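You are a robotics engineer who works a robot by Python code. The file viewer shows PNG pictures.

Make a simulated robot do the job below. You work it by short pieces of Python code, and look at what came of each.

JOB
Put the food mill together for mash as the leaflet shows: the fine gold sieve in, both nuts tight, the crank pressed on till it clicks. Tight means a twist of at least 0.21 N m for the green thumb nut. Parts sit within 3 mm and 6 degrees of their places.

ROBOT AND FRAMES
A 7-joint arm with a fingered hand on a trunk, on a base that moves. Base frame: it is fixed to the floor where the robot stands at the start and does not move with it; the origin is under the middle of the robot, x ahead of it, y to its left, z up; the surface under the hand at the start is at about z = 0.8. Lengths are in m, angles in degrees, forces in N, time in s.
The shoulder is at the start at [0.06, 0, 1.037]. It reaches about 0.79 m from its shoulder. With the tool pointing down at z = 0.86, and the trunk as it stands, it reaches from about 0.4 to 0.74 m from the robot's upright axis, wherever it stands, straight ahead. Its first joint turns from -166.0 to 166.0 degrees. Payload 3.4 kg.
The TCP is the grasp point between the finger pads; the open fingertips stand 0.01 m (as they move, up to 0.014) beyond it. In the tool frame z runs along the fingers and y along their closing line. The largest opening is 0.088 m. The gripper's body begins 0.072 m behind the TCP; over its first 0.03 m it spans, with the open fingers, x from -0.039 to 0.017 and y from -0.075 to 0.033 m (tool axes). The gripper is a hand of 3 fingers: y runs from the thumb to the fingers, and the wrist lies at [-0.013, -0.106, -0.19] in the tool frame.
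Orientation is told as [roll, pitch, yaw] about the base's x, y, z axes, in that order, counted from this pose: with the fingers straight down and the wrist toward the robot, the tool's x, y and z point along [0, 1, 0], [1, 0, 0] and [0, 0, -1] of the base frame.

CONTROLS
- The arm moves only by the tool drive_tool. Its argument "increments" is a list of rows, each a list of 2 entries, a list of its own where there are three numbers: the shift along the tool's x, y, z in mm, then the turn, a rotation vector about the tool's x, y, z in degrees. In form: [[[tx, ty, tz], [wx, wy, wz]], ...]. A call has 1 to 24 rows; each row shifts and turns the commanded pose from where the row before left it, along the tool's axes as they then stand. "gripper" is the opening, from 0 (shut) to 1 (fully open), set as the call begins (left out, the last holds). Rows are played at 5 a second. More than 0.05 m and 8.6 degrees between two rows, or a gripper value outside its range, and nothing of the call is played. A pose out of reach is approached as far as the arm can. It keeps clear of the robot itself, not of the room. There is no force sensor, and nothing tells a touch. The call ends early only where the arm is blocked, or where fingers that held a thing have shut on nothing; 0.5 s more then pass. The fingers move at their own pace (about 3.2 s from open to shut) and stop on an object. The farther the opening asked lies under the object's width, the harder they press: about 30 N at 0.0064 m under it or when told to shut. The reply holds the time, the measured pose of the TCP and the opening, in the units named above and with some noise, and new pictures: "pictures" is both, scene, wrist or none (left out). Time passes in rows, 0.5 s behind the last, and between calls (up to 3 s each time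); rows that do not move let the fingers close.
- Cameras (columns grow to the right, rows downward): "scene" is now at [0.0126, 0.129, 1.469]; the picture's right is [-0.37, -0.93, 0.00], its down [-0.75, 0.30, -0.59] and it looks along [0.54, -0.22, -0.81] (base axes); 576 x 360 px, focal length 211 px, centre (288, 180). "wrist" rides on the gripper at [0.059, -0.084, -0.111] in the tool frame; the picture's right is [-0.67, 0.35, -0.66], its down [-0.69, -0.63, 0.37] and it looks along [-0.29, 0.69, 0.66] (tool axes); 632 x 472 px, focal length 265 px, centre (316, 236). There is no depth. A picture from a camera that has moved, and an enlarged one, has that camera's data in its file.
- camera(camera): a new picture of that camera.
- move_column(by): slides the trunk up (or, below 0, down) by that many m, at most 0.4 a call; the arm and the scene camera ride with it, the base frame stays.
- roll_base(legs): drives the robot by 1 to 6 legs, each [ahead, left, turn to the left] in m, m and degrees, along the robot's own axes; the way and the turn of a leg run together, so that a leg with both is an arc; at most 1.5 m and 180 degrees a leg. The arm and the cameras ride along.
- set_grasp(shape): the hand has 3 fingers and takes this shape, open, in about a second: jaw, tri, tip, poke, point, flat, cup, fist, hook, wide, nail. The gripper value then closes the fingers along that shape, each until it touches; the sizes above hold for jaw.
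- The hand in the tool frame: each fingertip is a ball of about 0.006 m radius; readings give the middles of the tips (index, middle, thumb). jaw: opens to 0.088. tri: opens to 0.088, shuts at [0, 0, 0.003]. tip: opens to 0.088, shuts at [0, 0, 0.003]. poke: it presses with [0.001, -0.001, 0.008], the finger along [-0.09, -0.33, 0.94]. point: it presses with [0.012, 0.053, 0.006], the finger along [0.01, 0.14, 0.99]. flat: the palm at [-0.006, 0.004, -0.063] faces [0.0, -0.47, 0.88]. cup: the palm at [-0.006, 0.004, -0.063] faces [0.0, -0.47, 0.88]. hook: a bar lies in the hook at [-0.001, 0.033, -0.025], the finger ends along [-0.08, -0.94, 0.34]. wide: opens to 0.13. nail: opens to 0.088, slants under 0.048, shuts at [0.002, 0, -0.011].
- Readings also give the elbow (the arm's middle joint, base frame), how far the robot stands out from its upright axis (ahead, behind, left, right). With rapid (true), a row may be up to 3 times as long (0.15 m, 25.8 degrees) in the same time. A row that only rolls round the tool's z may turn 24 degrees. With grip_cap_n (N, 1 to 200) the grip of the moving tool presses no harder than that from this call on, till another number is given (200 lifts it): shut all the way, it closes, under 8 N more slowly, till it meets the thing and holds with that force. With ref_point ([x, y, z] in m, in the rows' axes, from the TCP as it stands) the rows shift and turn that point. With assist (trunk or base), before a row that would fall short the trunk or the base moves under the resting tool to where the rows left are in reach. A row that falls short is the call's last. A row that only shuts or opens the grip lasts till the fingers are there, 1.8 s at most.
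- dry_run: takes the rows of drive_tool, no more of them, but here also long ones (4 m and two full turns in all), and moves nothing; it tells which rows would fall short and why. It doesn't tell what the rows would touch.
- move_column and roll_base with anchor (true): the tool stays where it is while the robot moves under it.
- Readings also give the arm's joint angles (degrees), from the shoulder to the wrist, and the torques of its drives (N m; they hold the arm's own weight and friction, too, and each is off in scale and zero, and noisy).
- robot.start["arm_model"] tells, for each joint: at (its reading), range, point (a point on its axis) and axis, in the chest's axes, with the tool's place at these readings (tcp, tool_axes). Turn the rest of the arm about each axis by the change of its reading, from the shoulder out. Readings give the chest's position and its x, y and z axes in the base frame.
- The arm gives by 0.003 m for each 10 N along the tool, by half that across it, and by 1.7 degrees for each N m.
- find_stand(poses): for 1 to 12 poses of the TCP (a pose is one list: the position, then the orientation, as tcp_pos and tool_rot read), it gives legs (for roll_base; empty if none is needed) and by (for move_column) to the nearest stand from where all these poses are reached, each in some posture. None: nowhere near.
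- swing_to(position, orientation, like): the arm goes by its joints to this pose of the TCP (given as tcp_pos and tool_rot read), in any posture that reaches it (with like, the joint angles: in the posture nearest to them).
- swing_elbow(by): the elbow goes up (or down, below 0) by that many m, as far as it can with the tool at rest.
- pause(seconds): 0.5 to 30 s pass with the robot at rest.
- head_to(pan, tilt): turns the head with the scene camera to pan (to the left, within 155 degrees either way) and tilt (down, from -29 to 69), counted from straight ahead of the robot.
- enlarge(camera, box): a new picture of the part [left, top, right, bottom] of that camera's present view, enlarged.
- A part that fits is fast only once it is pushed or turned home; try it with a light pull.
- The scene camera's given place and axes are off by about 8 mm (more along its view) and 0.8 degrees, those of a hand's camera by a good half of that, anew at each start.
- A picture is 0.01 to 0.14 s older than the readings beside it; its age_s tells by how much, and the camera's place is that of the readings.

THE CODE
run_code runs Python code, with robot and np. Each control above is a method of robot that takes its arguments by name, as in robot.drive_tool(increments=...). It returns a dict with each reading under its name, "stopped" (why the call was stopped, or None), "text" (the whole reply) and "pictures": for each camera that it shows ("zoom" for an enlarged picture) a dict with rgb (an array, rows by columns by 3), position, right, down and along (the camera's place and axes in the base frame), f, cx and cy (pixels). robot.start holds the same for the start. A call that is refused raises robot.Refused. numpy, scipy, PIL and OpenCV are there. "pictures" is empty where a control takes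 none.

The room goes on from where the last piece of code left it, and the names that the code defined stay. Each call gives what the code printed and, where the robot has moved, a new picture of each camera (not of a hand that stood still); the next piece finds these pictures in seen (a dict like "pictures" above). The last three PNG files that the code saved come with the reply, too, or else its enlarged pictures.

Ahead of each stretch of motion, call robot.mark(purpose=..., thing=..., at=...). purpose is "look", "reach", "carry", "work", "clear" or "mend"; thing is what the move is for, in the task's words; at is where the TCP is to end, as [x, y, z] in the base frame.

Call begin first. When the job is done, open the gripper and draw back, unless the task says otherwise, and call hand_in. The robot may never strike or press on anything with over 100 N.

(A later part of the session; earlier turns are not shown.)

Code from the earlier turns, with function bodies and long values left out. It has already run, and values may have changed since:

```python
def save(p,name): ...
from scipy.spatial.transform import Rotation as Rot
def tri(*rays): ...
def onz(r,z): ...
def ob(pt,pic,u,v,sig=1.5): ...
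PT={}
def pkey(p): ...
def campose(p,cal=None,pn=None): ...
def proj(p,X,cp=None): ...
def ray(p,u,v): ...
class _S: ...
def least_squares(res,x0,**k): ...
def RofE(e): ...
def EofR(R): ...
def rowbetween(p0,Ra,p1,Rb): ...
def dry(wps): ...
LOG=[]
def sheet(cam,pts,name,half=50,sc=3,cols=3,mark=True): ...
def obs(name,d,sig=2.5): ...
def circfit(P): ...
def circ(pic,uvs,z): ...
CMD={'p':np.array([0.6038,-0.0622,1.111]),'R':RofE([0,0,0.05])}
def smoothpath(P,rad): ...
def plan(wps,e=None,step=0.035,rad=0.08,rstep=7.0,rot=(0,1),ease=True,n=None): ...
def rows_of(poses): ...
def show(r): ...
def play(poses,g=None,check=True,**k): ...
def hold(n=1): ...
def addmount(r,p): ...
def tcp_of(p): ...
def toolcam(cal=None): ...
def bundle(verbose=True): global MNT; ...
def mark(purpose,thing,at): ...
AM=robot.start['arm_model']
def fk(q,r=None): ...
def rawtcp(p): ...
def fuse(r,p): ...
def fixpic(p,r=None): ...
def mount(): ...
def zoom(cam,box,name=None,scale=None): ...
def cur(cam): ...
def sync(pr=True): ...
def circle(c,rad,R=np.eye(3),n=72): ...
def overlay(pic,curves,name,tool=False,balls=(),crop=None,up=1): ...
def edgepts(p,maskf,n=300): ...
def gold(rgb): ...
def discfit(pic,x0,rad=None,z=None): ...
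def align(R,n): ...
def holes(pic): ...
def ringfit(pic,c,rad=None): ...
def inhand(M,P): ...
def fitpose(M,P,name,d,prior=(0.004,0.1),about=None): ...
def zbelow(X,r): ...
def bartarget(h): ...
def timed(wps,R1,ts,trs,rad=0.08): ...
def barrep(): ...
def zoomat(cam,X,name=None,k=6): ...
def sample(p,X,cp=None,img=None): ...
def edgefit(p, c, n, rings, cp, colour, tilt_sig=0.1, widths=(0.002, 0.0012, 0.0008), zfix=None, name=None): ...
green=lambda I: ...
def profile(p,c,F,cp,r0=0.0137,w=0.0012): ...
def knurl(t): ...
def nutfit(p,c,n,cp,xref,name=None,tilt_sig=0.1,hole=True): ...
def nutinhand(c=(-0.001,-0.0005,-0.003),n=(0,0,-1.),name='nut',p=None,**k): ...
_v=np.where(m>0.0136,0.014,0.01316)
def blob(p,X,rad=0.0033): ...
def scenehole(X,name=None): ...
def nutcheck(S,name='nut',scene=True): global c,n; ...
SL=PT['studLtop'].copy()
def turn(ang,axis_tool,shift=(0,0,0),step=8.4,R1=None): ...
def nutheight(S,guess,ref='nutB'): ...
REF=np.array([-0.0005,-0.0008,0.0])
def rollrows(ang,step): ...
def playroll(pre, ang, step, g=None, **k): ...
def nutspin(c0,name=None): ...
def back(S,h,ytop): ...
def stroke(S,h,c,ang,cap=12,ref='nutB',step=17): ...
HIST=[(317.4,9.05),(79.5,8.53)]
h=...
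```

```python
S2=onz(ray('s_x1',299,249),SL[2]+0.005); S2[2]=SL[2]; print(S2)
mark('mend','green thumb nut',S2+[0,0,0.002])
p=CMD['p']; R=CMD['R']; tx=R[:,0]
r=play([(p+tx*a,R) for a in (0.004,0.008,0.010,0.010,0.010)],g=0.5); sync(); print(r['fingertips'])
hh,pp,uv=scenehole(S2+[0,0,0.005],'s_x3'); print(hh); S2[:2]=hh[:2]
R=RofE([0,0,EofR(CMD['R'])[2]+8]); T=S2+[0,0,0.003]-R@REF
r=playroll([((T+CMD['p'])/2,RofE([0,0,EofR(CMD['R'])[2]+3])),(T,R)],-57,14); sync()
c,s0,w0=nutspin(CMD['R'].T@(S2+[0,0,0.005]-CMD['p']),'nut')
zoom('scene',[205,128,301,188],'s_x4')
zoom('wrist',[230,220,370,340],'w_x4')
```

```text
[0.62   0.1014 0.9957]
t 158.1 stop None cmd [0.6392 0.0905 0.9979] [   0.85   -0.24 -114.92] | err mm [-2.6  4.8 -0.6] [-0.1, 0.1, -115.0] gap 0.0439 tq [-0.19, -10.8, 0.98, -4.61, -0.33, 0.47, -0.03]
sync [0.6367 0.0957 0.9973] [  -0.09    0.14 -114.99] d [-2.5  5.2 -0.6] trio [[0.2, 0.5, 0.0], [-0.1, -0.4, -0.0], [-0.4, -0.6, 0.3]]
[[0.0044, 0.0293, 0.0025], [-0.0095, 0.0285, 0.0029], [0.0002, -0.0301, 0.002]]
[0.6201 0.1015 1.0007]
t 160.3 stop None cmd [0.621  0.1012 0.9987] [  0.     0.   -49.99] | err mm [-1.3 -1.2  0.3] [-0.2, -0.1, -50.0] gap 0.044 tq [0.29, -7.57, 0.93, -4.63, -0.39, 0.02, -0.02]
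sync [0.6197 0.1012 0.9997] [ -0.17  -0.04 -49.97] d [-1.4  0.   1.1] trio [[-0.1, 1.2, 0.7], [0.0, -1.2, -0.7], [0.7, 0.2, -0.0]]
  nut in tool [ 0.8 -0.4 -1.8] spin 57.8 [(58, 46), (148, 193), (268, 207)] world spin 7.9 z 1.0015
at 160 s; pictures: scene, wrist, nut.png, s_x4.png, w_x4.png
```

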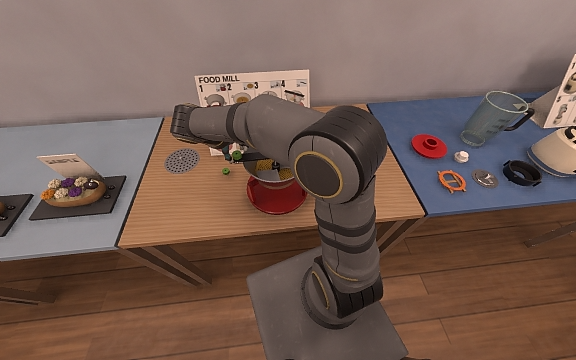

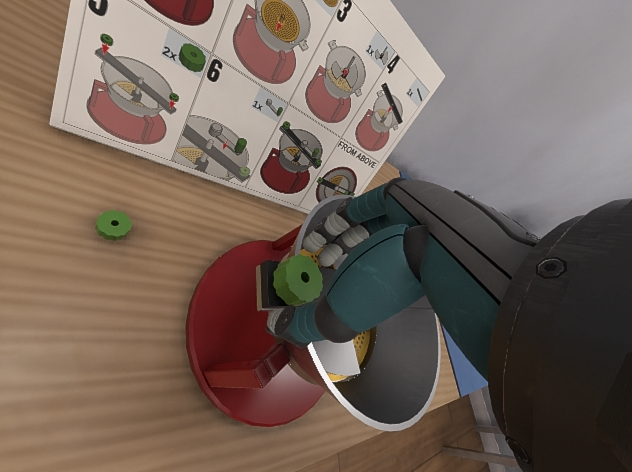

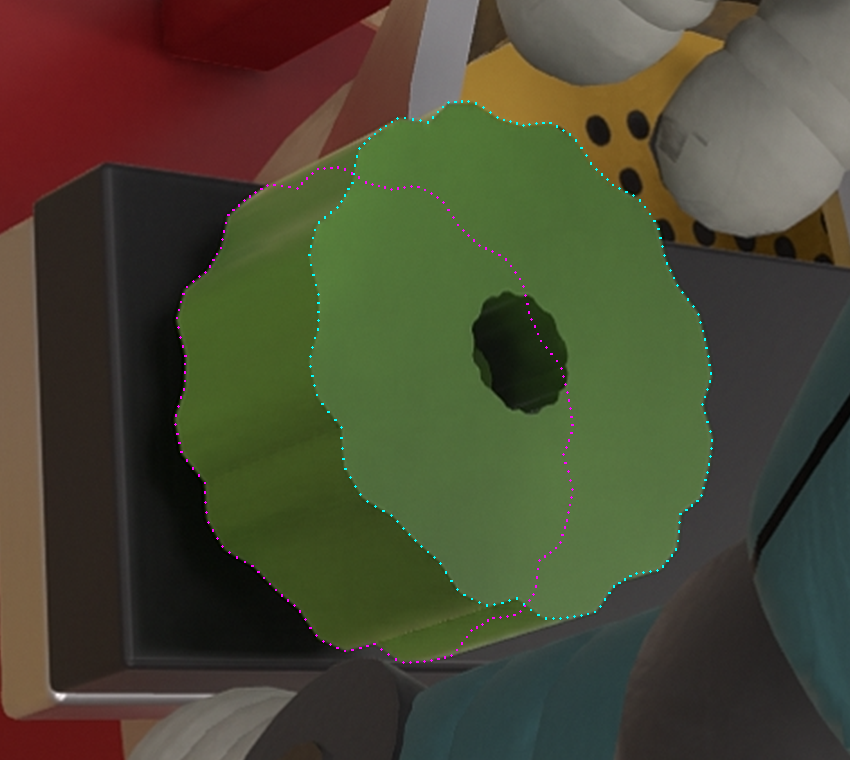

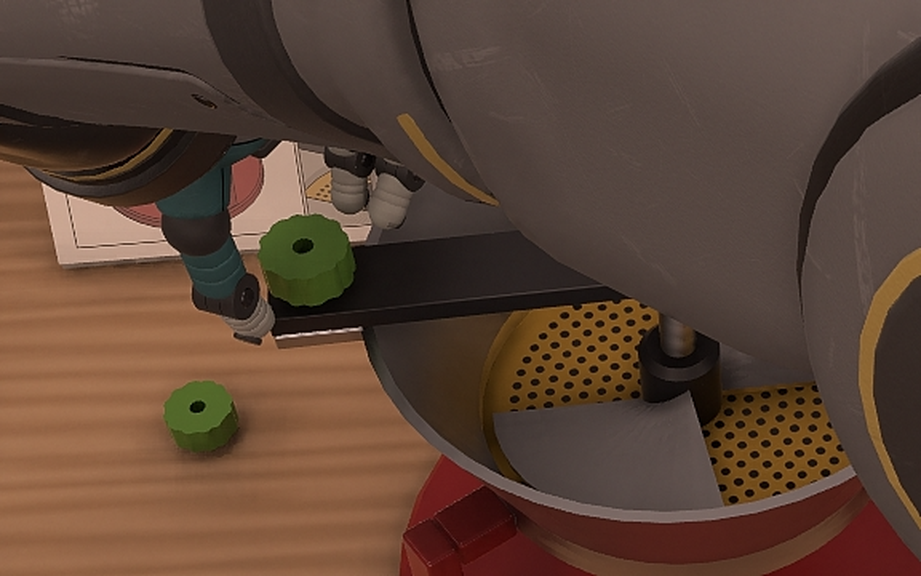

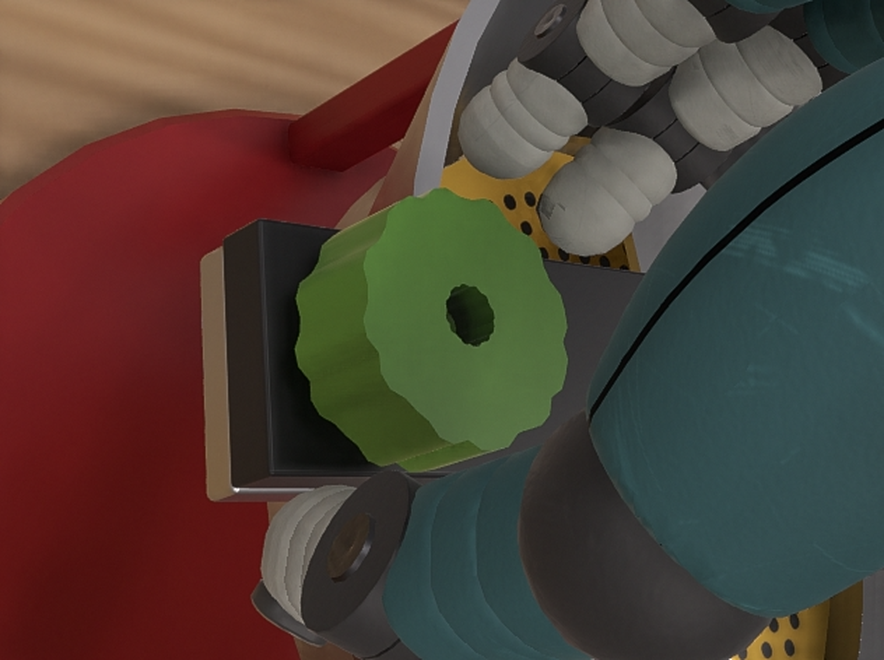

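```python
def linkR(q):
    R=np.eye(3); out=[]
    for a0,a,A in zip(AM['at'],q,AM['axis']): R=R@Rot.from_rotvec(np.array(A)/np.linalg.norm(A)*np.radians(a-a0)).as_matrix(); out.append(R)
    return out
def regress(r):
    q=r['joint angles']; _,_,ax,_=fk(q,r); Rs=linkR(q); Y=np.zeros((7,28))
    for j in range(7):
        for k in range(j,7): Y[j,3*k:3*k+3]=np.cross([0,0,9.81],ax[j])@Rs[k]
        Y[j,21+j]=1
    return Y
free=[r for r in LOG if r['finger_gap']>0.026 or r['time']<20]
SIG=np.array([.35,.4,.3,.25,.15,.12,.04])
Y=np.vstack([regress(r)/SIG[:,None] for r in free]); b=np.concatenate([np.array(r['joint torques'])/SIG for r in free])
GM=np.linalg.solve(Y.T@Y+0.5*np.eye(28),Y.T@b)
def dtau(r): return np.array(r['joint torques'])-regress(r)@GM
SIG=np.array([dtau(r) for r in free]).std(0); print(len(free),SIG)
def wrench(r):
    p,R,ax,pt=fk(r['joint angles'],r); J=np.c_[np.cross(ax,p-pt)@R,ax@R]/SIG[:,None]
    P=np.diag(1/np.array([50,50,50,.08,.08,2.])**2); C=np.linalg.inv(J.T@J+P); w=C@J.T@(dtau(r)/SIG)
    print('  wrench by the tool (tool axes) F',np.round(w[:3],1),'Mz',round(w[5],3),'+-',round(np.sqrt(C[5,5]),3)); return w
for r in LOG:
    if r['time']>78 and r['finger_gap']<0.026: print(r['time'],end=''); wrench(r)
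mark('work','green thumb nut',S2+[0,0,0.002])
T=CMD['p']+0.8*CMD['R']@(c-(REF+[0,0,-0.003]))
r=play([(T,CMD['R'])]*5,g=0.0,grip_cap_n=28); sync(False); wrench(r); print(r['fingertips']); c,s0,w0=nutspin(REF+[0,0,-0.003])
r=playroll([],10,4); sync(False); wrench(r); print(r['fingertips']); c,s1,w1=nutspin(c,'nut')
```

```text
26 [0.3115 0.3575 0.1774 0.1752 0.0465 0.0708 0.0358]
79.0  wrench by the tool (tool axes) F [0.8 1.4 3.1] Mz 0.05 +- 0.058
81.4  wrench by the tool (tool axes) F [-0.  -0.2  0.2] Mz 0.106 +- 0.062
83.9  wrench by the tool (tool axes) F [ 2.  -0.7  0.1] Mz 0.071 +- 0.066
85.7  wrench by the tool (tool axes) F [ 0.4 -0.4  2.5] Mz 0.092 +- 0.059
88.3  wrench by the tool (tool axes) F [-0.1 -0.4  3.5] Mz 0.141 +- 0.056
99.9  wrench by the tool (tool axes) F [-2.1 -2.1 -0.2] Mz 0.105 +- 0.057
111.5  wrench by the tool (tool axes) F [2.  0.4 0.9] Mz 0.089 +- 0.057
122.0  wrench by the tool (tool axes) F [-1.2 -2.8 -1.4] Mz 0.112 +- 0.057
133.8  wrench by the tool (tool axes) F [ 1.  -4.2  0.2] Mz 0.124 +- 0.057
145.4  wrench by the tool (tool axes) F [ 0.6 -4.   0.6] Mz 0.089 +- 0.056
157.0  wrench by the tool (tool axes) F [-11.2  -5.1   0.8] Mz 0.173 +- 0.056
t 162.0 stop None cmd [0.6206 0.1016 0.9988] [ -0.17  -0.04 -49.97] | err mm [-1.2 -0.4 -1.1] [-0.2, -0.1, -50.0] gap 0.0189 tq [-0.08, -7.83, 1.07, -4.96, -0.3, -0.04, 0.03]
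  wrench by the tool (tool axes) F [ 0.2 -0.8 -0.4] Mz -0.001 +- 0.059
[[0.0041, 0.0166, 0.003], [-0.0079, 0.0136, 0.0029], [-0.0002, -0.0187, 0.002]]
  nut in tool [ 0.1 -0.4 -3.2] spin 57.7 [(58, 37), (148, 75), (298, 111)] world spin 7.7 z 1.0003
t 163.3 stop None cmd [0.6199 0.1004 0.9972] [ -0.2   -0.06 -60.03] | err mm [ 0.8 -0.   1. ] [-0.3, -0.1, -59.8] gap 0.0162 tq [0.41, -7.91, 0.67, -4.91, -0.27, 0.73, 0.15]
  wrench by the tool (tool axes) F [-1.9 -0.3 -1.4] Mz 0.253 +- 0.059
[[0.0034, 0.0145, 0.0022], [-0.0107, 0.014, 0.0026], [-0.0027, -0.0182, 0.0017]]
  nut in tool [-0.5 -1.  -2.9] spin 66.9 [(67, 29), (157, 79), (307, 101)] world spin 7.1 z 1.001
at 163 s; pictures: scene, wrist, nut.png
```

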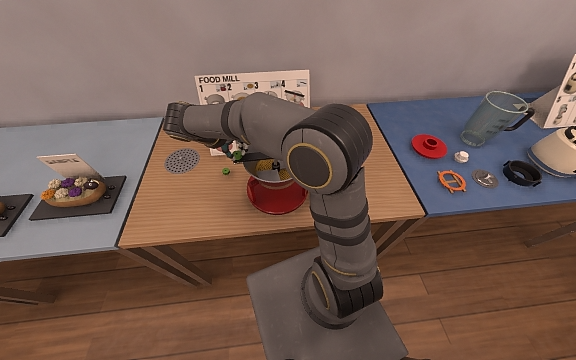

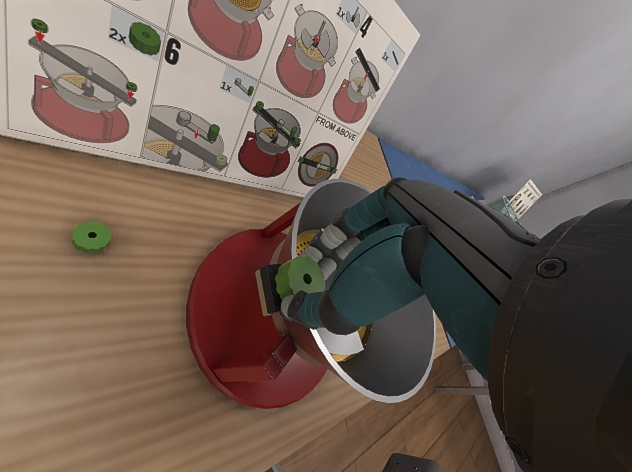

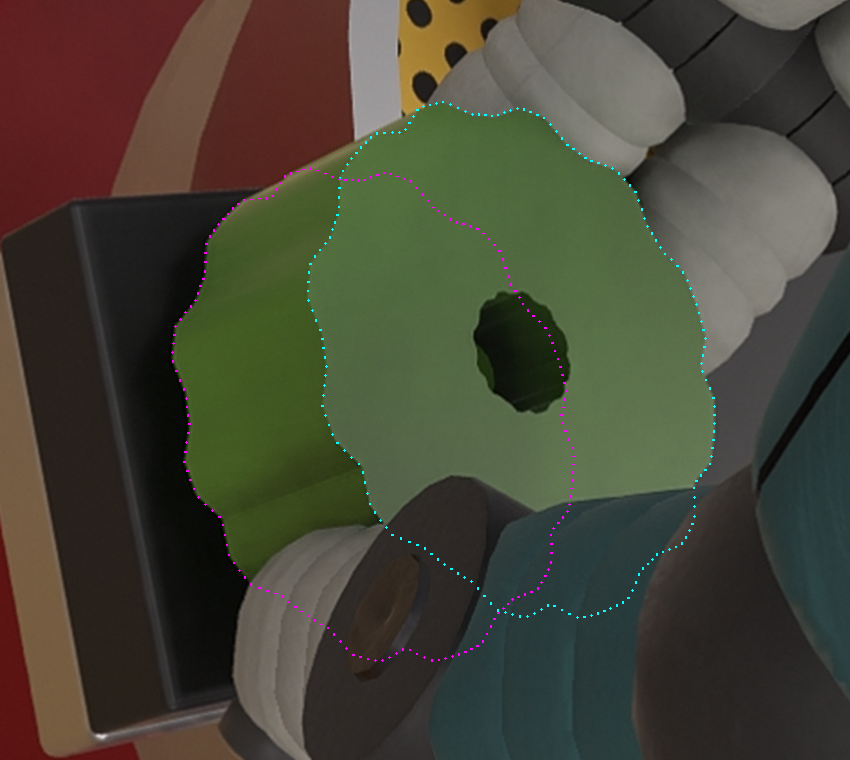

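```python
r=playroll([],8,4); sync(False); wrench(r); print(r['fingertips']); c,s1,w1=nutspin(c,'nut')
print(scenehole(S2+[0,0,0.005])[0])
```

```text
t 164.3 stop None cmd [0.6207 0.101  0.9981] [ -0.26  -0.14 -67.78] | err mm [ 0.1 -0.5  0.1] [-0.1, -0.3, -67.6] gap 0.0154 tq [0.17, -8.55, 0.86, -5.14, -0.27, 0.82, 0.19]
  wrench by the tool (tool axes) F [-1.8 -0.4 -2.2] Mz 0.304 +- 0.059
[[0.0033, 0.0147, 0.003], [-0.009, 0.014, 0.0032], [-0.0056, -0.0171, 0.0017]]
  nut in tool [-0.8 -0.8 -2.8] spin 74.4 [(74, 17), (194, 39), (164, 47)] world spin 6.8 z 1.0007
[0.62   0.1016 1.0007]
at 164 s; pictures: scene, wrist, nut.png
```

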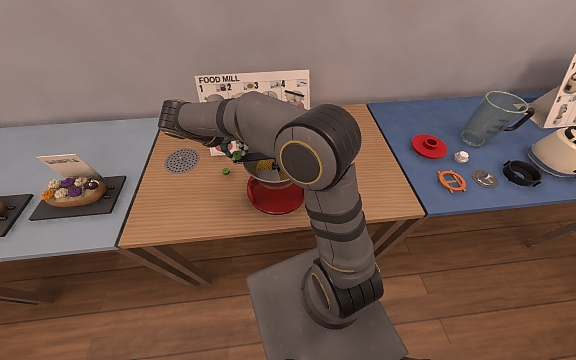

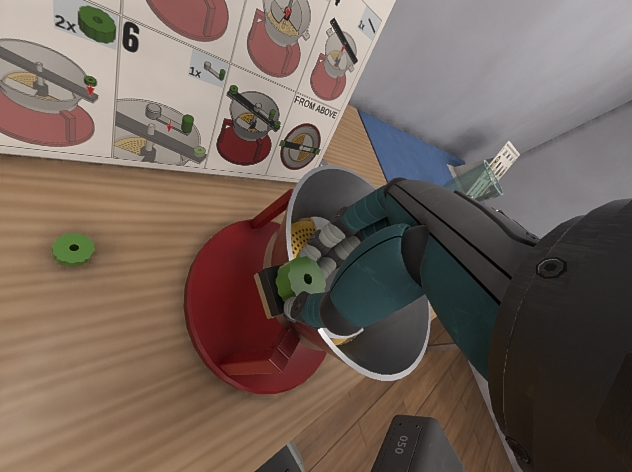

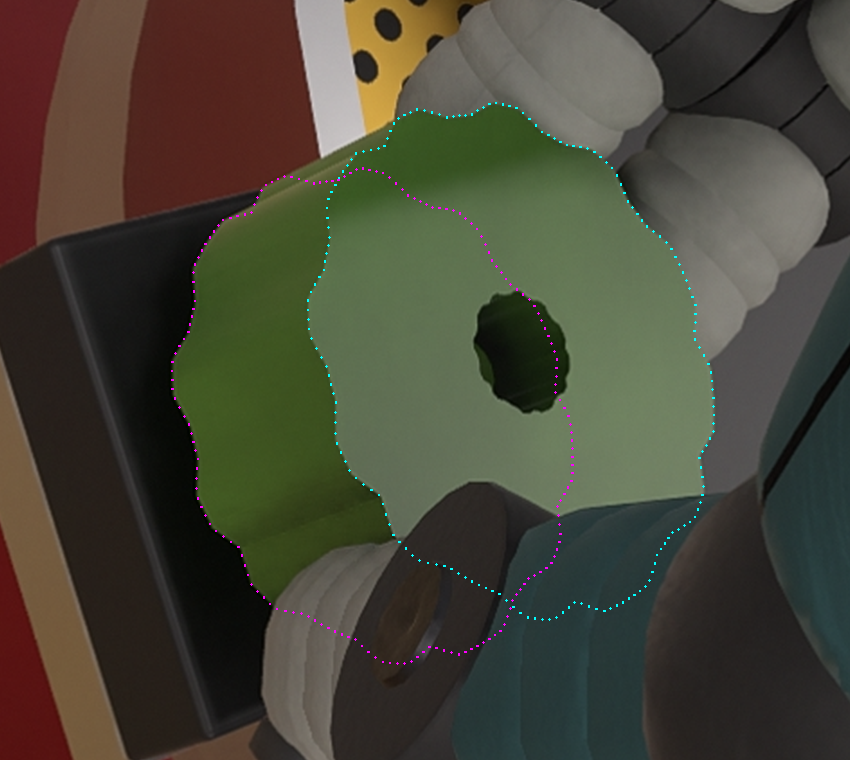

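```python
r=playroll([],7,4); sync(False); wrench(r); print(r['fingertips']); c,s1,w1=nutspin(c,'nut')
print(scenehole(S2+[0,0,0.005])[0])
```

```text
t 165.9 stop None cmd [0.6207 0.1009 0.9978] [ -0.13  -0.34 -74.65] | err mm [-0.2  0.8 -0.6] [0.0, -0.5, -74.6] gap 0.0154 tq [0.49, -10.14, 1.15, -5.23, -0.34, 0.53, 0.24]
  wrench by the tool (tool axes) F [-0.8 -0.5 -2.5] Mz 0.279 +- 0.058
[[0.0043, 0.015, 0.0034], [-0.009, 0.014, 0.0032], [-0.0029, -0.0181, 0.0016]]
  nut in tool [ 0.1 -0.8 -2.8] spin 72.8 [(73, 27), (193, 64), (163, 67)] world spin 358.3 z 1.0006
[0.62   0.1015 1.0007]
at 166 s; pictures: scene, wrist, nut.png
```

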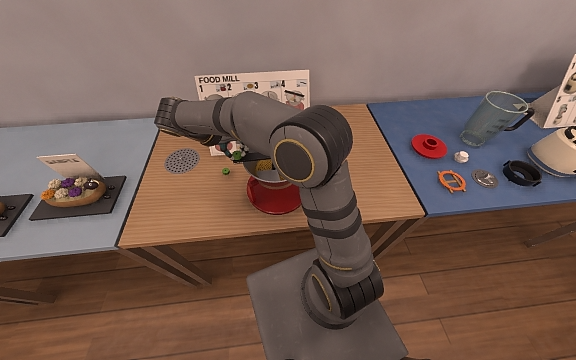

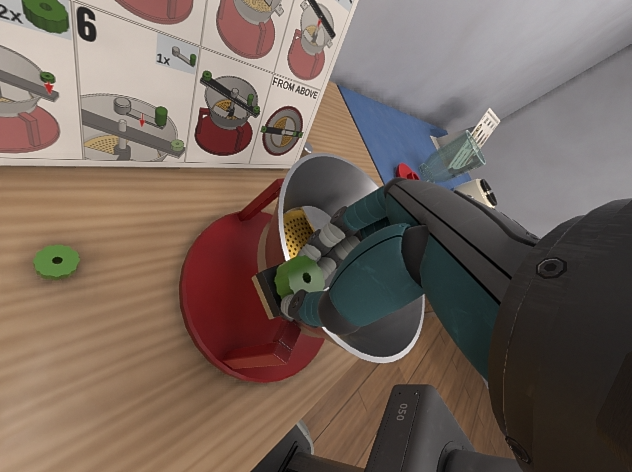

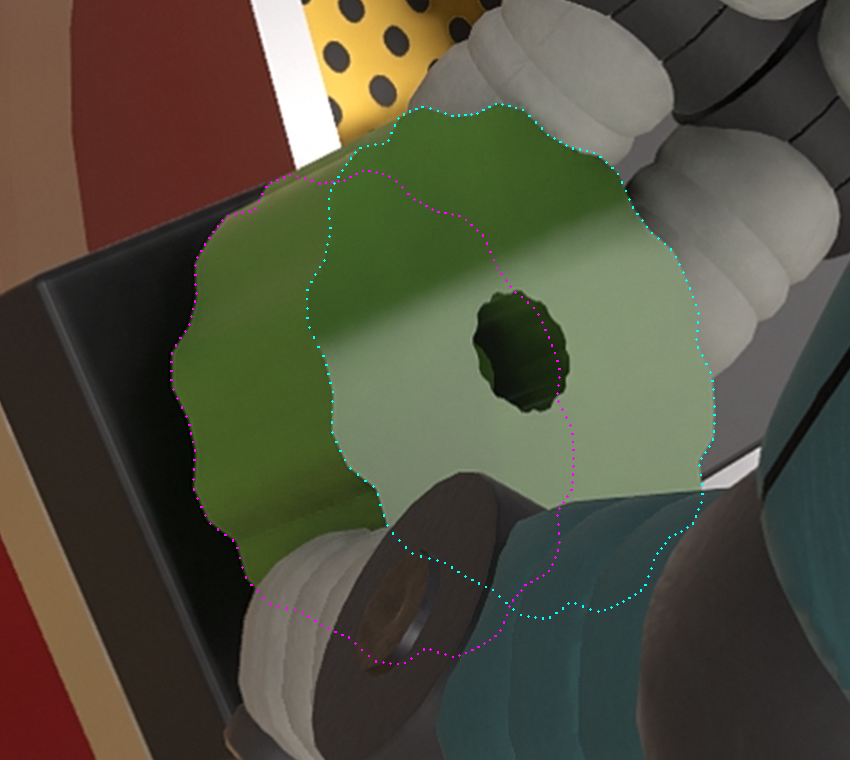

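```python
r=playroll([],12,5); sync(False); wrench(r); print(r['fingertips']); c,s1,w1=nutspin(c,'nut')
print(scenehole(S2+[0,0,0.005])[0])
```

```text
t 167.7 stop stopped in row 4: the held thing left the tool; the commanded pose is now the measured one cmd [0.6203 0.1007 0.9977] [ -0.01  -0.46 -86.46] | err mm [  2.8 -10.6   0.4] [0.0, -0.7, -87.4] gap 0.0031 tq [-3.72, -11.3, 4.73, -5.55, 0.87, -0.48, -0.06]
time: 167.7
tcp_pos: [0.6231, 0.0901, 0.9981]
tool_rot: [0.0, -0.7, -87.4]
finger_gap: 0.0031
shape: jaw
fingertips: [[0.0051, 0.0018, 0.0012], [-0.011, 0.0033, 0.0008], [0.0139, 0.0131, -0.009]]
joint angles: [-6.1, 29.7, 29.3, 81.8, -45.3, 94.9, 127.7]
joint torques: [-3.72, -11.3, 4.73, -5.55, 0.87, -0.48, -0.06]
elbow: [0.3512, 0.0238, 1.2484]
joints allow a turn about the tool's z of: [40.0, -90.0]
trunk travel left (down, up): [-0.511, 0.079]
robot x, y, heading: [0.1446, -0.0075, -0.1]
stands out: [0.553, 0.268, 0.269, 0.247]
chest position: [0.142, -0.0101, 1.0372]
chest axes: [[1.0, 0.0002, -0.0004], [-0.0002, 1.0, 0.0005], [0.0004, -0.0005, 1.0]]
head pan, tilt: [-22.0, 54.2]
stopped in row 4: the held thing left the tool; the commanded pose is now the measured one
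Traceback (most recent call last):
  File "code76", line 2, in <module>
    r=playroll([],12,5); sync(False); wrench(r); print(r['fingertips']); c,s1,w1=nutspin(c,'nut')
  File "code67", line 23, in playroll
    if r['stopped'] or 'short' in r['text']: print(r['text']); raise RuntimeError('stopped')
                                                               ^^^^^^^^^^^^^^^^^^^^^^^^^^^^^
RuntimeError: stopped
at 168 s; pictures: scene, wrist
```

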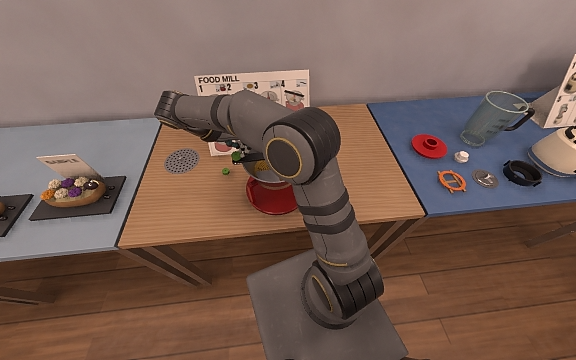

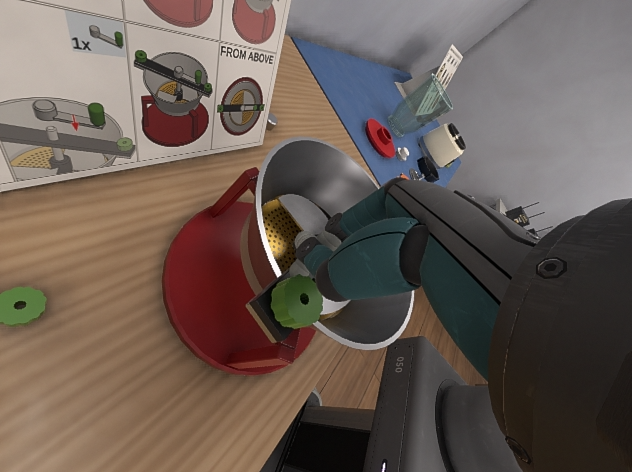

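```python
sync(); wrench(LOG[-1])
zoom('scene',[205,128,301,188],'s_x5')
hh,pp,uv=scenehole(S2+[0,0,0.005]); print(hh)
c,s1,w1=nutspin(CMD['R'].T@(hh-CMD['p']),'nut')
zoom('wrist',[230,190,390,350],'w_x5')
```

```text
sync [0.6236 0.091  0.9981] [  0.04  -0.66 -87.41] d [ 3.3 -9.8  0.3] trio [[0.6, 0.9, 0.1], [-0.5, -0.9, 0.0], [-0.5, -0.0, -0.9]]
  wrench by the tool (tool axes) F [-1.2 -9.  -3.2] Mz 0.023 +- 0.058
[0.6184 0.1034 1.0007]
  nut in tool [ -4.3 -12.6  -3.1] spin 84.7 [(85, 108), (295, 217), (205, 235)] world spin 357.3 z 1.001
at 168 s; pictures: s_x5.png, nut.png, w_x5.png
```

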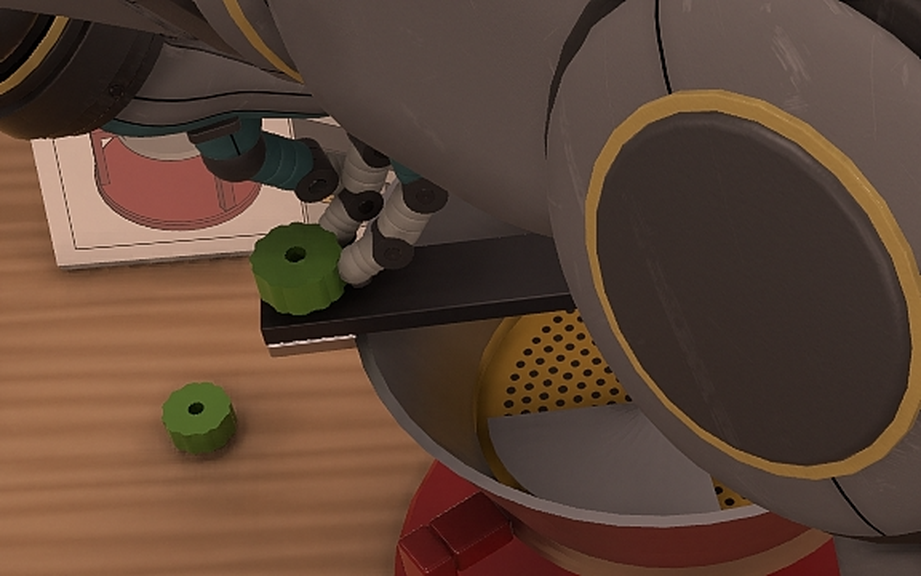

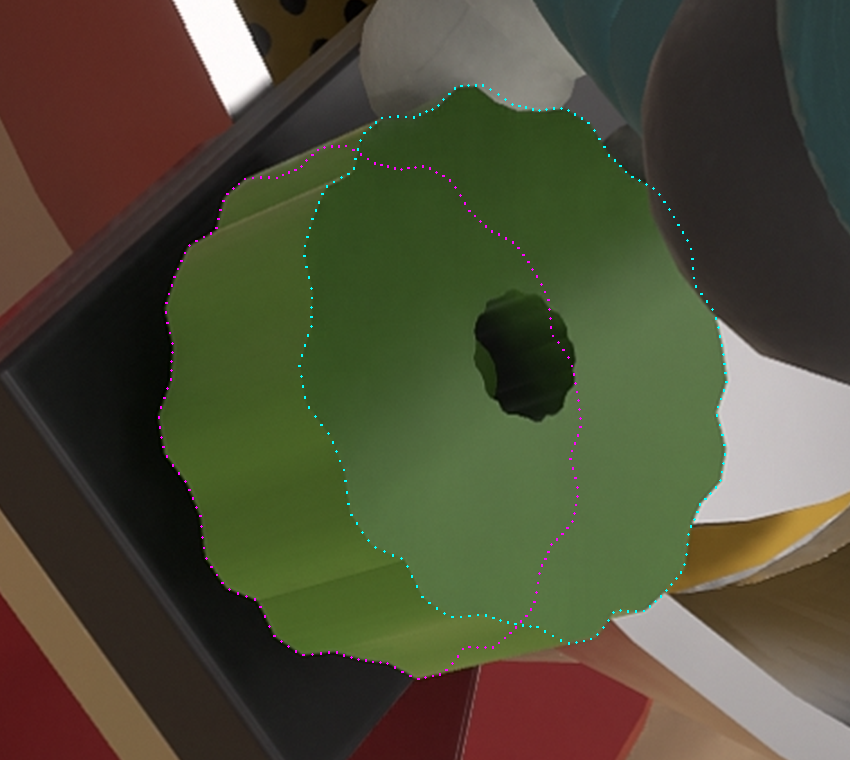

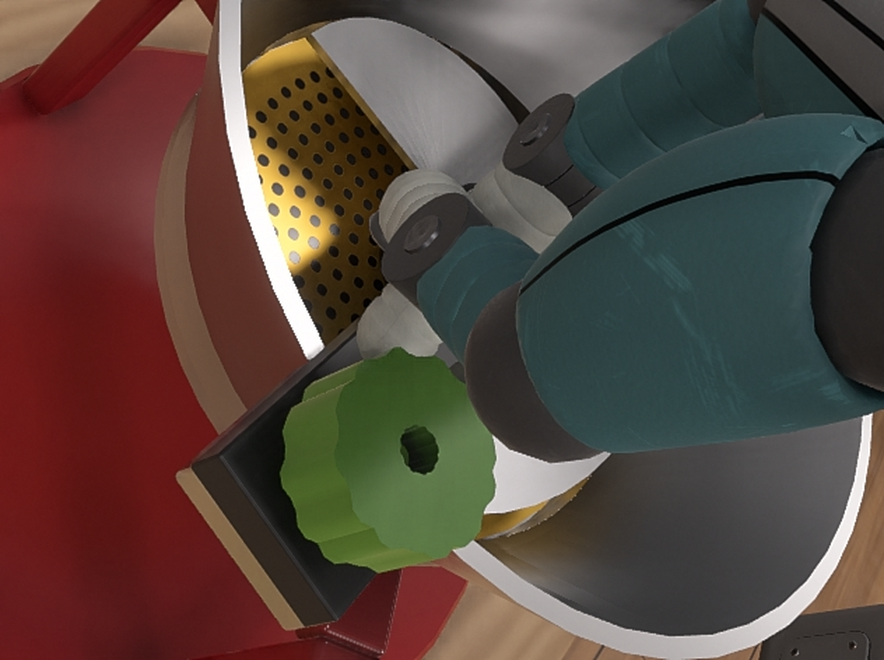

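```python
S2[:2]=hh[:2]; mark('mend','green thumb nut',S2+[0,0,0.0])
p=CMD['p']; R=CMD['R']; ty=R[:,1]
r=play([(p+ty*0.006,R),(p+ty*0.009+[0,0,0.005],R),(p+ty*0.008+[0,0,0.016],R)])
R1=RofE([0,0,-5]); T=S2+[0,0,0.005]-R1@REF
ps=timed([T+[0,0,0.016],T+[0,0,-0.003]],R1,[1]*8+[2,3,4,5,5,4,2],[3,6]+[8]*9+[3,0,0,0],rad=0.004)
r=play(ps,g=0.44); sync(); print(r['fingertips']); wrench(r)
c,s0,w0=nutspin(CMD['R'].T@(S2+[0,0,0.005]-CMD['p']),'nut')
zoom('wrist',[230,220,450,470],'w_x6')
```

```text
t 169.9 stop None cmd [0.624  0.083  1.0142] [  0.04  -0.66 -87.41] | err mm [-2.3  3.2  0.8] [-0.1, -0.5, -87.2] gap 0.0038 tq [0.2, -9.22, 1.02, -4.67, -0.37, 0.32, 0.03]
t 173.5 stop None cmd [0.6192 0.1038 0.9977] [ 0.  0. -5.] | err mm [-4.3  3.2 -0.9] [-0.1, 0.1, -4.7] gap 0.0378 tq [0.3, -5.42, -0.19, -4.88, -0.14, -0.39, 0.04]
sync [0.6157 0.1071 0.9968] [-0.06  0.07 -4.67] d [-3.5  3.2 -0.9] trio [[0.7, 0.1, 0.0], [-0.8, -0.1, -0.0], [0.9, -0.1, -0.2]]
[[0.0053, 0.0255, 0.0044], [-0.009, 0.0249, 0.002], [0.0006, -0.0257, 0.0018]]
  wrench by the tool (tool axes) F [-0.1  0.8  1.1] Mz 0.029 +- 0.064
  nut in tool [-3.2  1.6 -4. ] spin 2.0 [(2, 187), (152, 294), (302, 308)] world spin 357.3 z 1.0008
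at 174 s; pictures: scene, wrist, nut.png, w_x6.png
```

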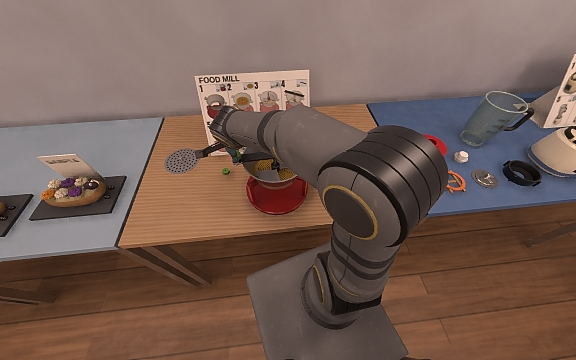

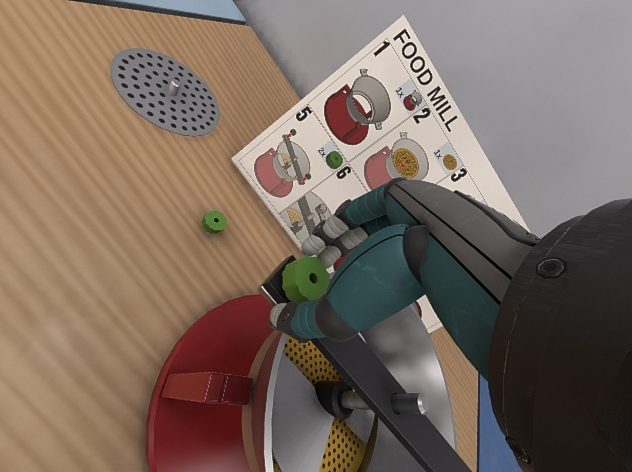

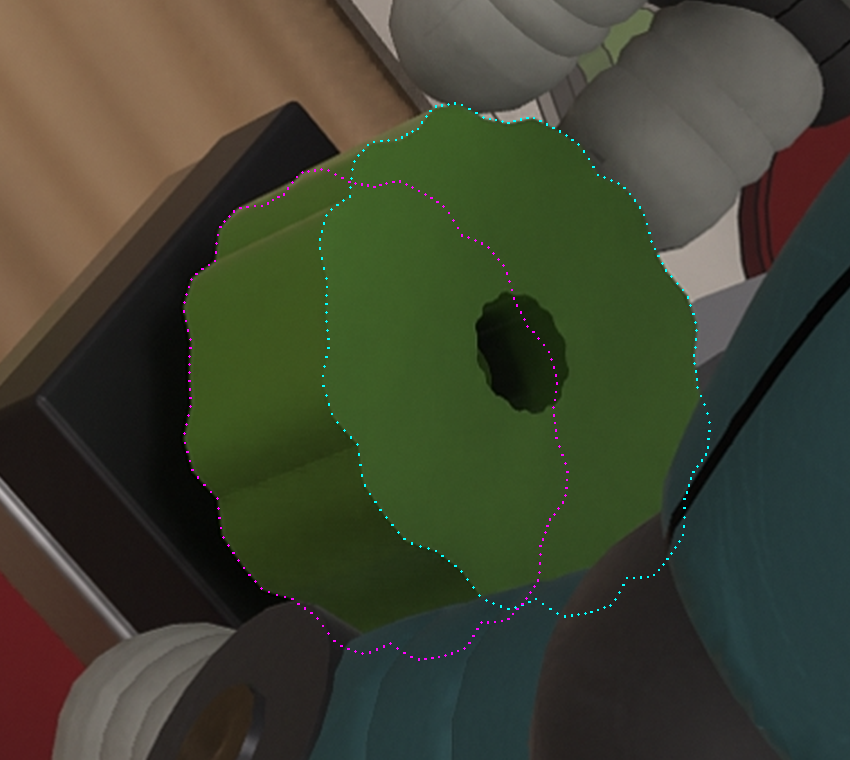

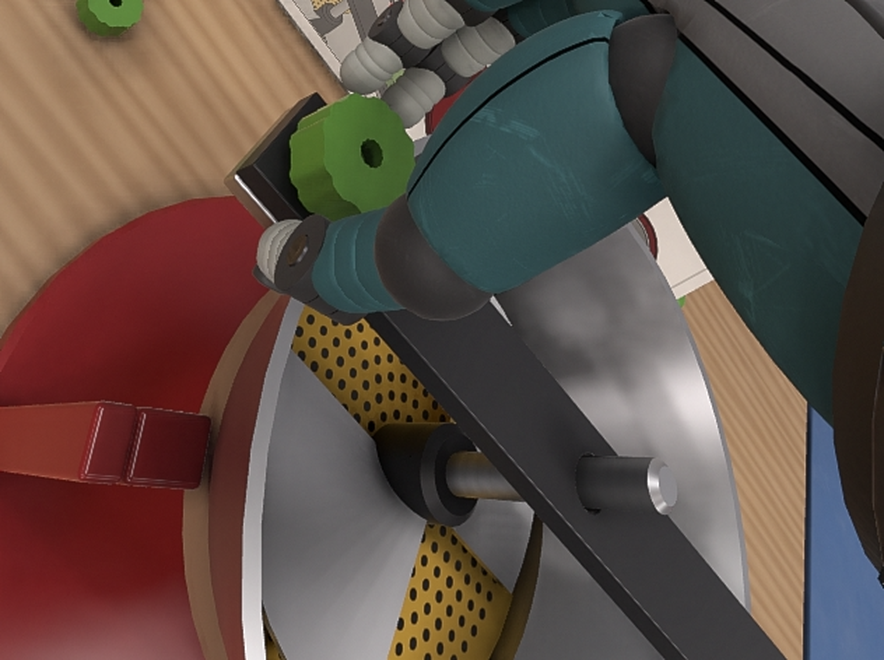

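```python
mark('work','green thumb nut',S2+[0,0,0.0])
T=CMD['p']+CMD['R']@(c-(REF+[0,0,-0.005]))
r=play([(T,CMD['R'])]*2); sync(False); c,s0,w0=nutspin(REF+[0,0,-0.005])
T=CMD['p']+0.7*CMD['R']@(c-(REF+[0,0,-0.005]))
r=play([(T,CMD['R'])]*5+[(T-[0,0,0.0008],CMD['R'])],g=0.0,grip_cap_n=28); sync(False); wrench(r); print(r['fingertips']); c,s0,w0=nutspin(REF+[0,0,-0.005])
def twist(a):
    global c
    r=playroll([],a,4); sync(False); w=wrench(r); print('  ',r['fingertips']); c,s,ws=nutspin(c,'nut'); return w,s,r['fingertips']
w,s,ft=twist(10)
if ft[2][2]-c[2]>0.005 and abs(c[0])<0.002: w,s,ft=twist(6)
```

```text
t 174.1 stop None cmd [0.6179 0.1042 0.9958] [-0.06  0.07 -4.67] | err mm [ 0.3 -0.1  0.4] [-0.1, 0.1, -4.7] gap 0.0378 tq [0.5, -5.0, -0.19, -5.43, -0.05, -0.4, -0.03]
  nut in tool [-0.8 -0.9 -4.4] spin 2.0 [(2, 135), (152, 232), (302, 241)] world spin 357.3 z 1.0006
t 177.0 stop None cmd [0.6181 0.1042 0.9949] [-0.1   0.08 -4.7 ] | err mm [0.6 2.  0.8] [0.0, -0.1, -4.3] gap 0.0158 tq [2.25, -5.37, -1.93, -3.98, -0.51, 0.67, 0.01]
  wrench by the tool (tool axes) F [-4.9 -1.1  0.7] Mz 0.208 +- 0.064
[[0.0053, 0.0124, 0.0026], [-0.0094, 0.0128, 0.0033], [-0.0019, -0.0186, 0.0018]]
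  nut in tool [-2.9 -1.  -4.8] spin 0.9 [(1, 51), (211, 155), (301, 156)] world spin 356.7 z 1.0006
t 178.5 stop None cmd [0.6187 0.1062 0.9958] [  0.02  -0.08 -14.26] | err mm [ 5.   2.  -1.3] [0.0, -0.1, -14.5] gap 0.0063 tq [0.51, -4.9, -0.28, -1.68, 0.23, 2.08, -0.25]
  wrench by the tool (tool axes) F [ -7.1 -10.5  -0.5] Mz 0.102 +- 0.062
   [[0.0043, 0.0042, 0.0021], [-0.009, 0.0053, 0.0006], [0.0112, 0.0048, -0.0048]]
  nut in tool [  57.6  -76.2 -126.8] spin 1.5 [(1, 0), (266, 0), (151, 0)] world spin 347.0 z 1.1213
at 179 s; pictures: scene, wrist, nut.png
```

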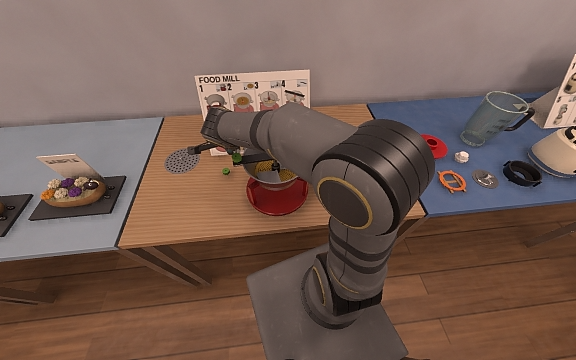

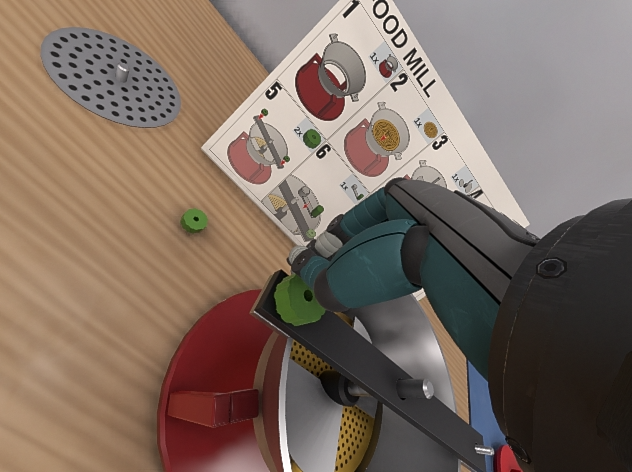

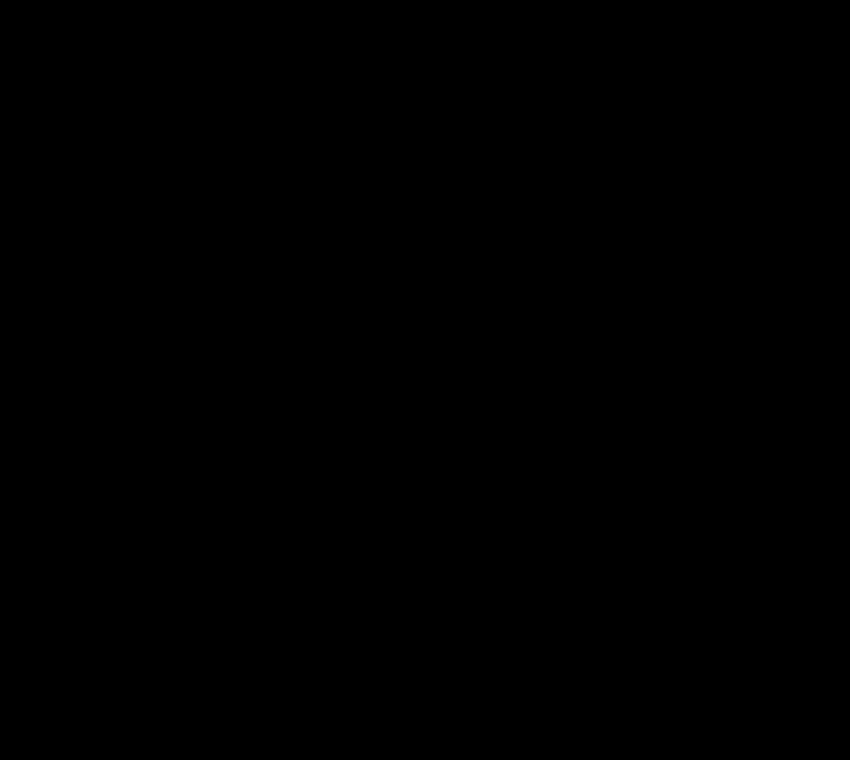

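```python
hh,pp,uv=scenehole(S2+[-0.003,-0.002,0.005]); print(hh,CMD['R'].T@(hh-CMD['p']))
c,s1,w1=nutspin(CMD['R'].T@(hh-CMD['p']),None)
zoom('scene',[205,128,301,188],'s_x7')
zoom('wrist',[230,200,390,350],'w_x7')
sheet('wrist',['shaft','studRtop','nutB','greypin','leafBLi','tabLcorner'],'w32',half=150,sc=1)
print(LOG[-1]['text'])
```

```text
[0.6117 0.105  1.0007] [-0.0057 -0.0105 -0.006 ]
  nut in tool [ -4.1 -11.1  -5.6] spin 13.7 [(14, 43), (164, 134), (314, 141)] world spin 359.1 z 1.0002
w32 shaft [150.  150.1]
w32 studRtop [449.7 150.1]
w32 nutB [749.7 149.5]
w32 greypin [149.7 450.3]
w32 leafBLi [450.2 450.1]
w32 tabLcorner [750.3 450.4]
time: 178.5
tcp_pos: [0.6237, 0.1082, 0.9945]
tool_rot: [0.0, -0.1, -14.5]
finger_gap: 0.0063
shape: jaw
fingertips: [[0.0043, 0.0042, 0.0021], [-0.009, 0.0053, 0.0006], [0.0112, 0.0048, -0.0048]]
joint angles: [8.0, 3.4, 31.3, 114.2, -39.4, 38.5, 63.5]
joint torques: [0.51, -4.9, -0.28, -1.68, 0.23, 2.08, -0.25]
elbow: [0.2496, 0.0033, 1.2966]
joints allow a turn about the tool's z of: [110.0, -10.0]
trunk travel left (down, up): [-0.511, 0.079]
robot x, y, heading: [0.1448, -0.0075, -0.1]
stands out: [0.521, 0.268, 0.247, 0.247]
chest position: [0.1426, -0.0081, 1.0378]
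chest axes: [[1.0, -0.0002, -0.0011], [0.0002, 1.0, -0.0013], [0.0011, 0.0013, 1.0]]
head pan, tilt: [-22.0, 54.2]
at 179 s; pictures: s_x7.png, w_x7.png, w32.png
```

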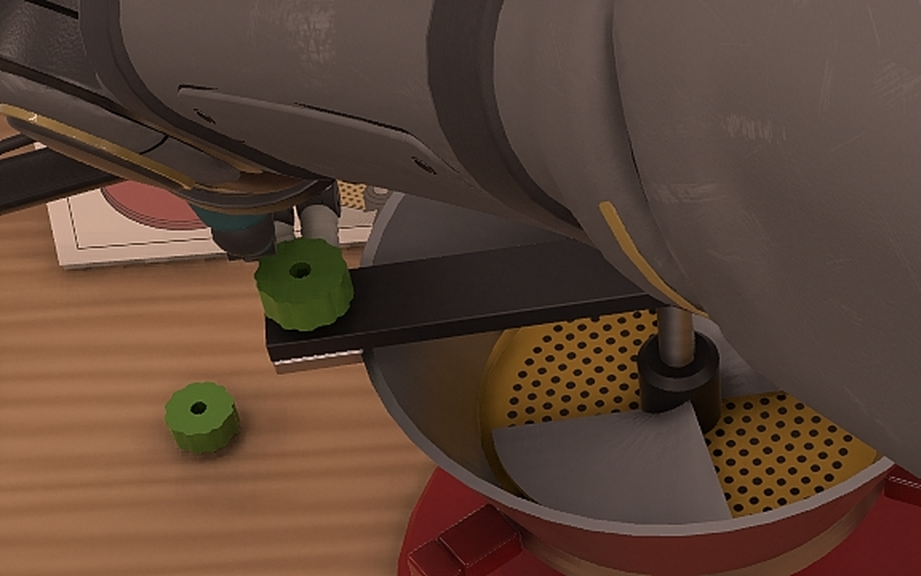

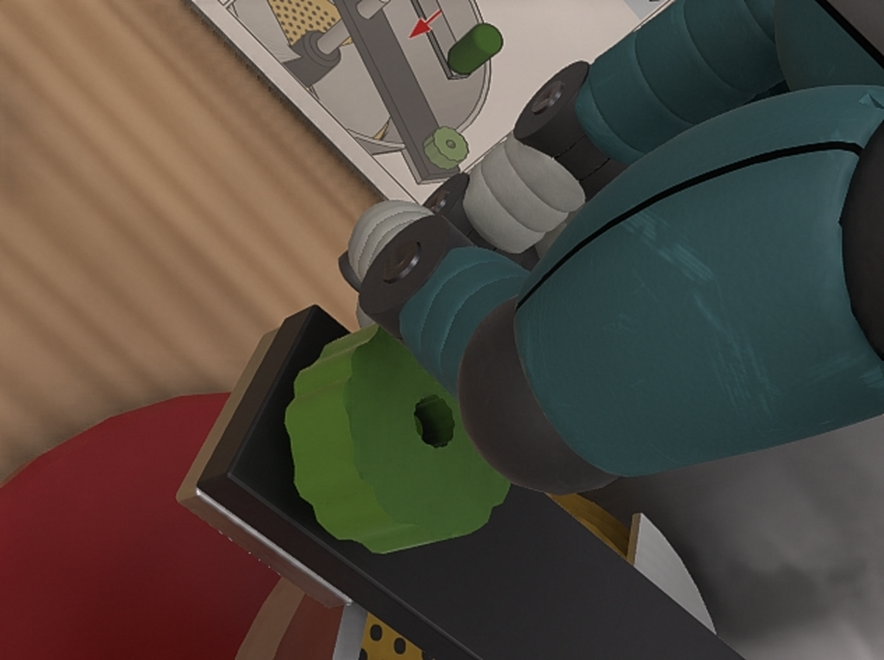

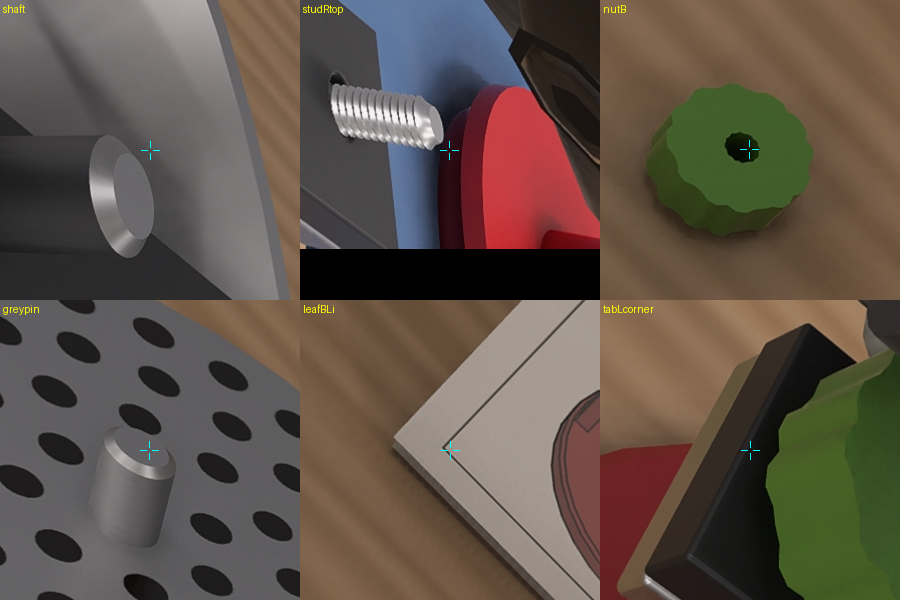

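```python
S2[:2]=(hh[:2]+(CMD['p']+CMD['R']@c)[:2])/2; print(S2); mark('mend','green thumb nut',S2)
p=CMD['p'].copy(); R=CMD['R']; u=R@np.array([0.4,0.9,0]); CMD['p']=np.array([0.6181,0.1042,0.995])
r=play([(p+u*0.001,R),(p+u*0.005+[0,0,0.006],R),(p+u*0.004+[0,0,0.019],R)])
R1=RofE([0,0,-12]); NT=np.array([0.0015,-0.0008,-0.005]); T=S2+[0,0,0.005]-R1@NT
ps=timed([T+[0,0,0.018],T],R1,[1.5]*8+[3,4,5,5,2],[1]*8+[0]*5,rad=0.004)
r=play(ps,g=0.44); sync(); print(r['fingertips']); wrench(r)
c,s0,w0=nutspin(CMD['R'].T@(S2+[0,0,0.005]-CMD['p']),'nut')
```

```text
[0.6117 0.1058 0.9957]
t 179.8 stop stopped in row 2: the held thing left the tool; the commanded pose is now the measured one cmd [0.6273 0.1085 1.0137] [ -0.04  -0.14 -14.54] | err mm [  2.6  -1.9 -16.9] [-0.1, -0.1, -14.8] gap 0.002 tq [-0.32, -6.08, 0.72, -4.62, -0.05, -0.21, 0.05]
time: 179.8
tcp_pos: [0.6299, 0.1066, 0.9968]
tool_rot: [-0.1, -0.1, -14.8]
finger_gap: 0.002
shape: jaw
fingertips: [[0.002, 0.0003, 0.002], [-0.0087, 0.0004, 0.0017], [0.0103, 0.0001, -0.0014]]
joint angles: [7.7, 5.3, 31.2, 111.8, -40.1, 39.7, 63.5]
joint torques: [-0.32, -6.08, 0.72, -4.62, -0.05, -0.21, 0.05]
elbow: [0.2565, -0.0002, 1.2947]
joints allow a turn about the tool's z of: [110.0, -20.0]
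trunk travel left (down, up): [-0.511, 0.079]
robot x, y, heading: [0.1445, -0.0076, -0.1]
stands out: [0.525, 0.268, 0.247, 0.247]
chest position: [0.1401, -0.0093, 1.0372]
chest axes: [[1.0, 0.0001, 0.0003], [-0.0001, 1.0, -0.0006], [-0.0003, 0.0006, 1.0]]
head pan, tilt: [-22.0, 54.2]
stopped in row 2: the held thing left the tool; the commanded pose is now the measured one
Traceback (most recent call last):
  File "code81", line 4, in <module>
    r=play([(p+u*0.001,R),(p+u*0.005+[0,0,0.006],R),(p+u*0.004+[0,0,0.019],R)])
  File "code16", line 38, in play
    if r['stopped'] or 'short' in r['text']: print(r['text']); raise RuntimeError('stopped')
                                                               ^^^^^^^^^^^^^^^^^^^^^^^^^^^^^
RuntimeError: stopped
at 180 s; pictures: scene, wrist
```

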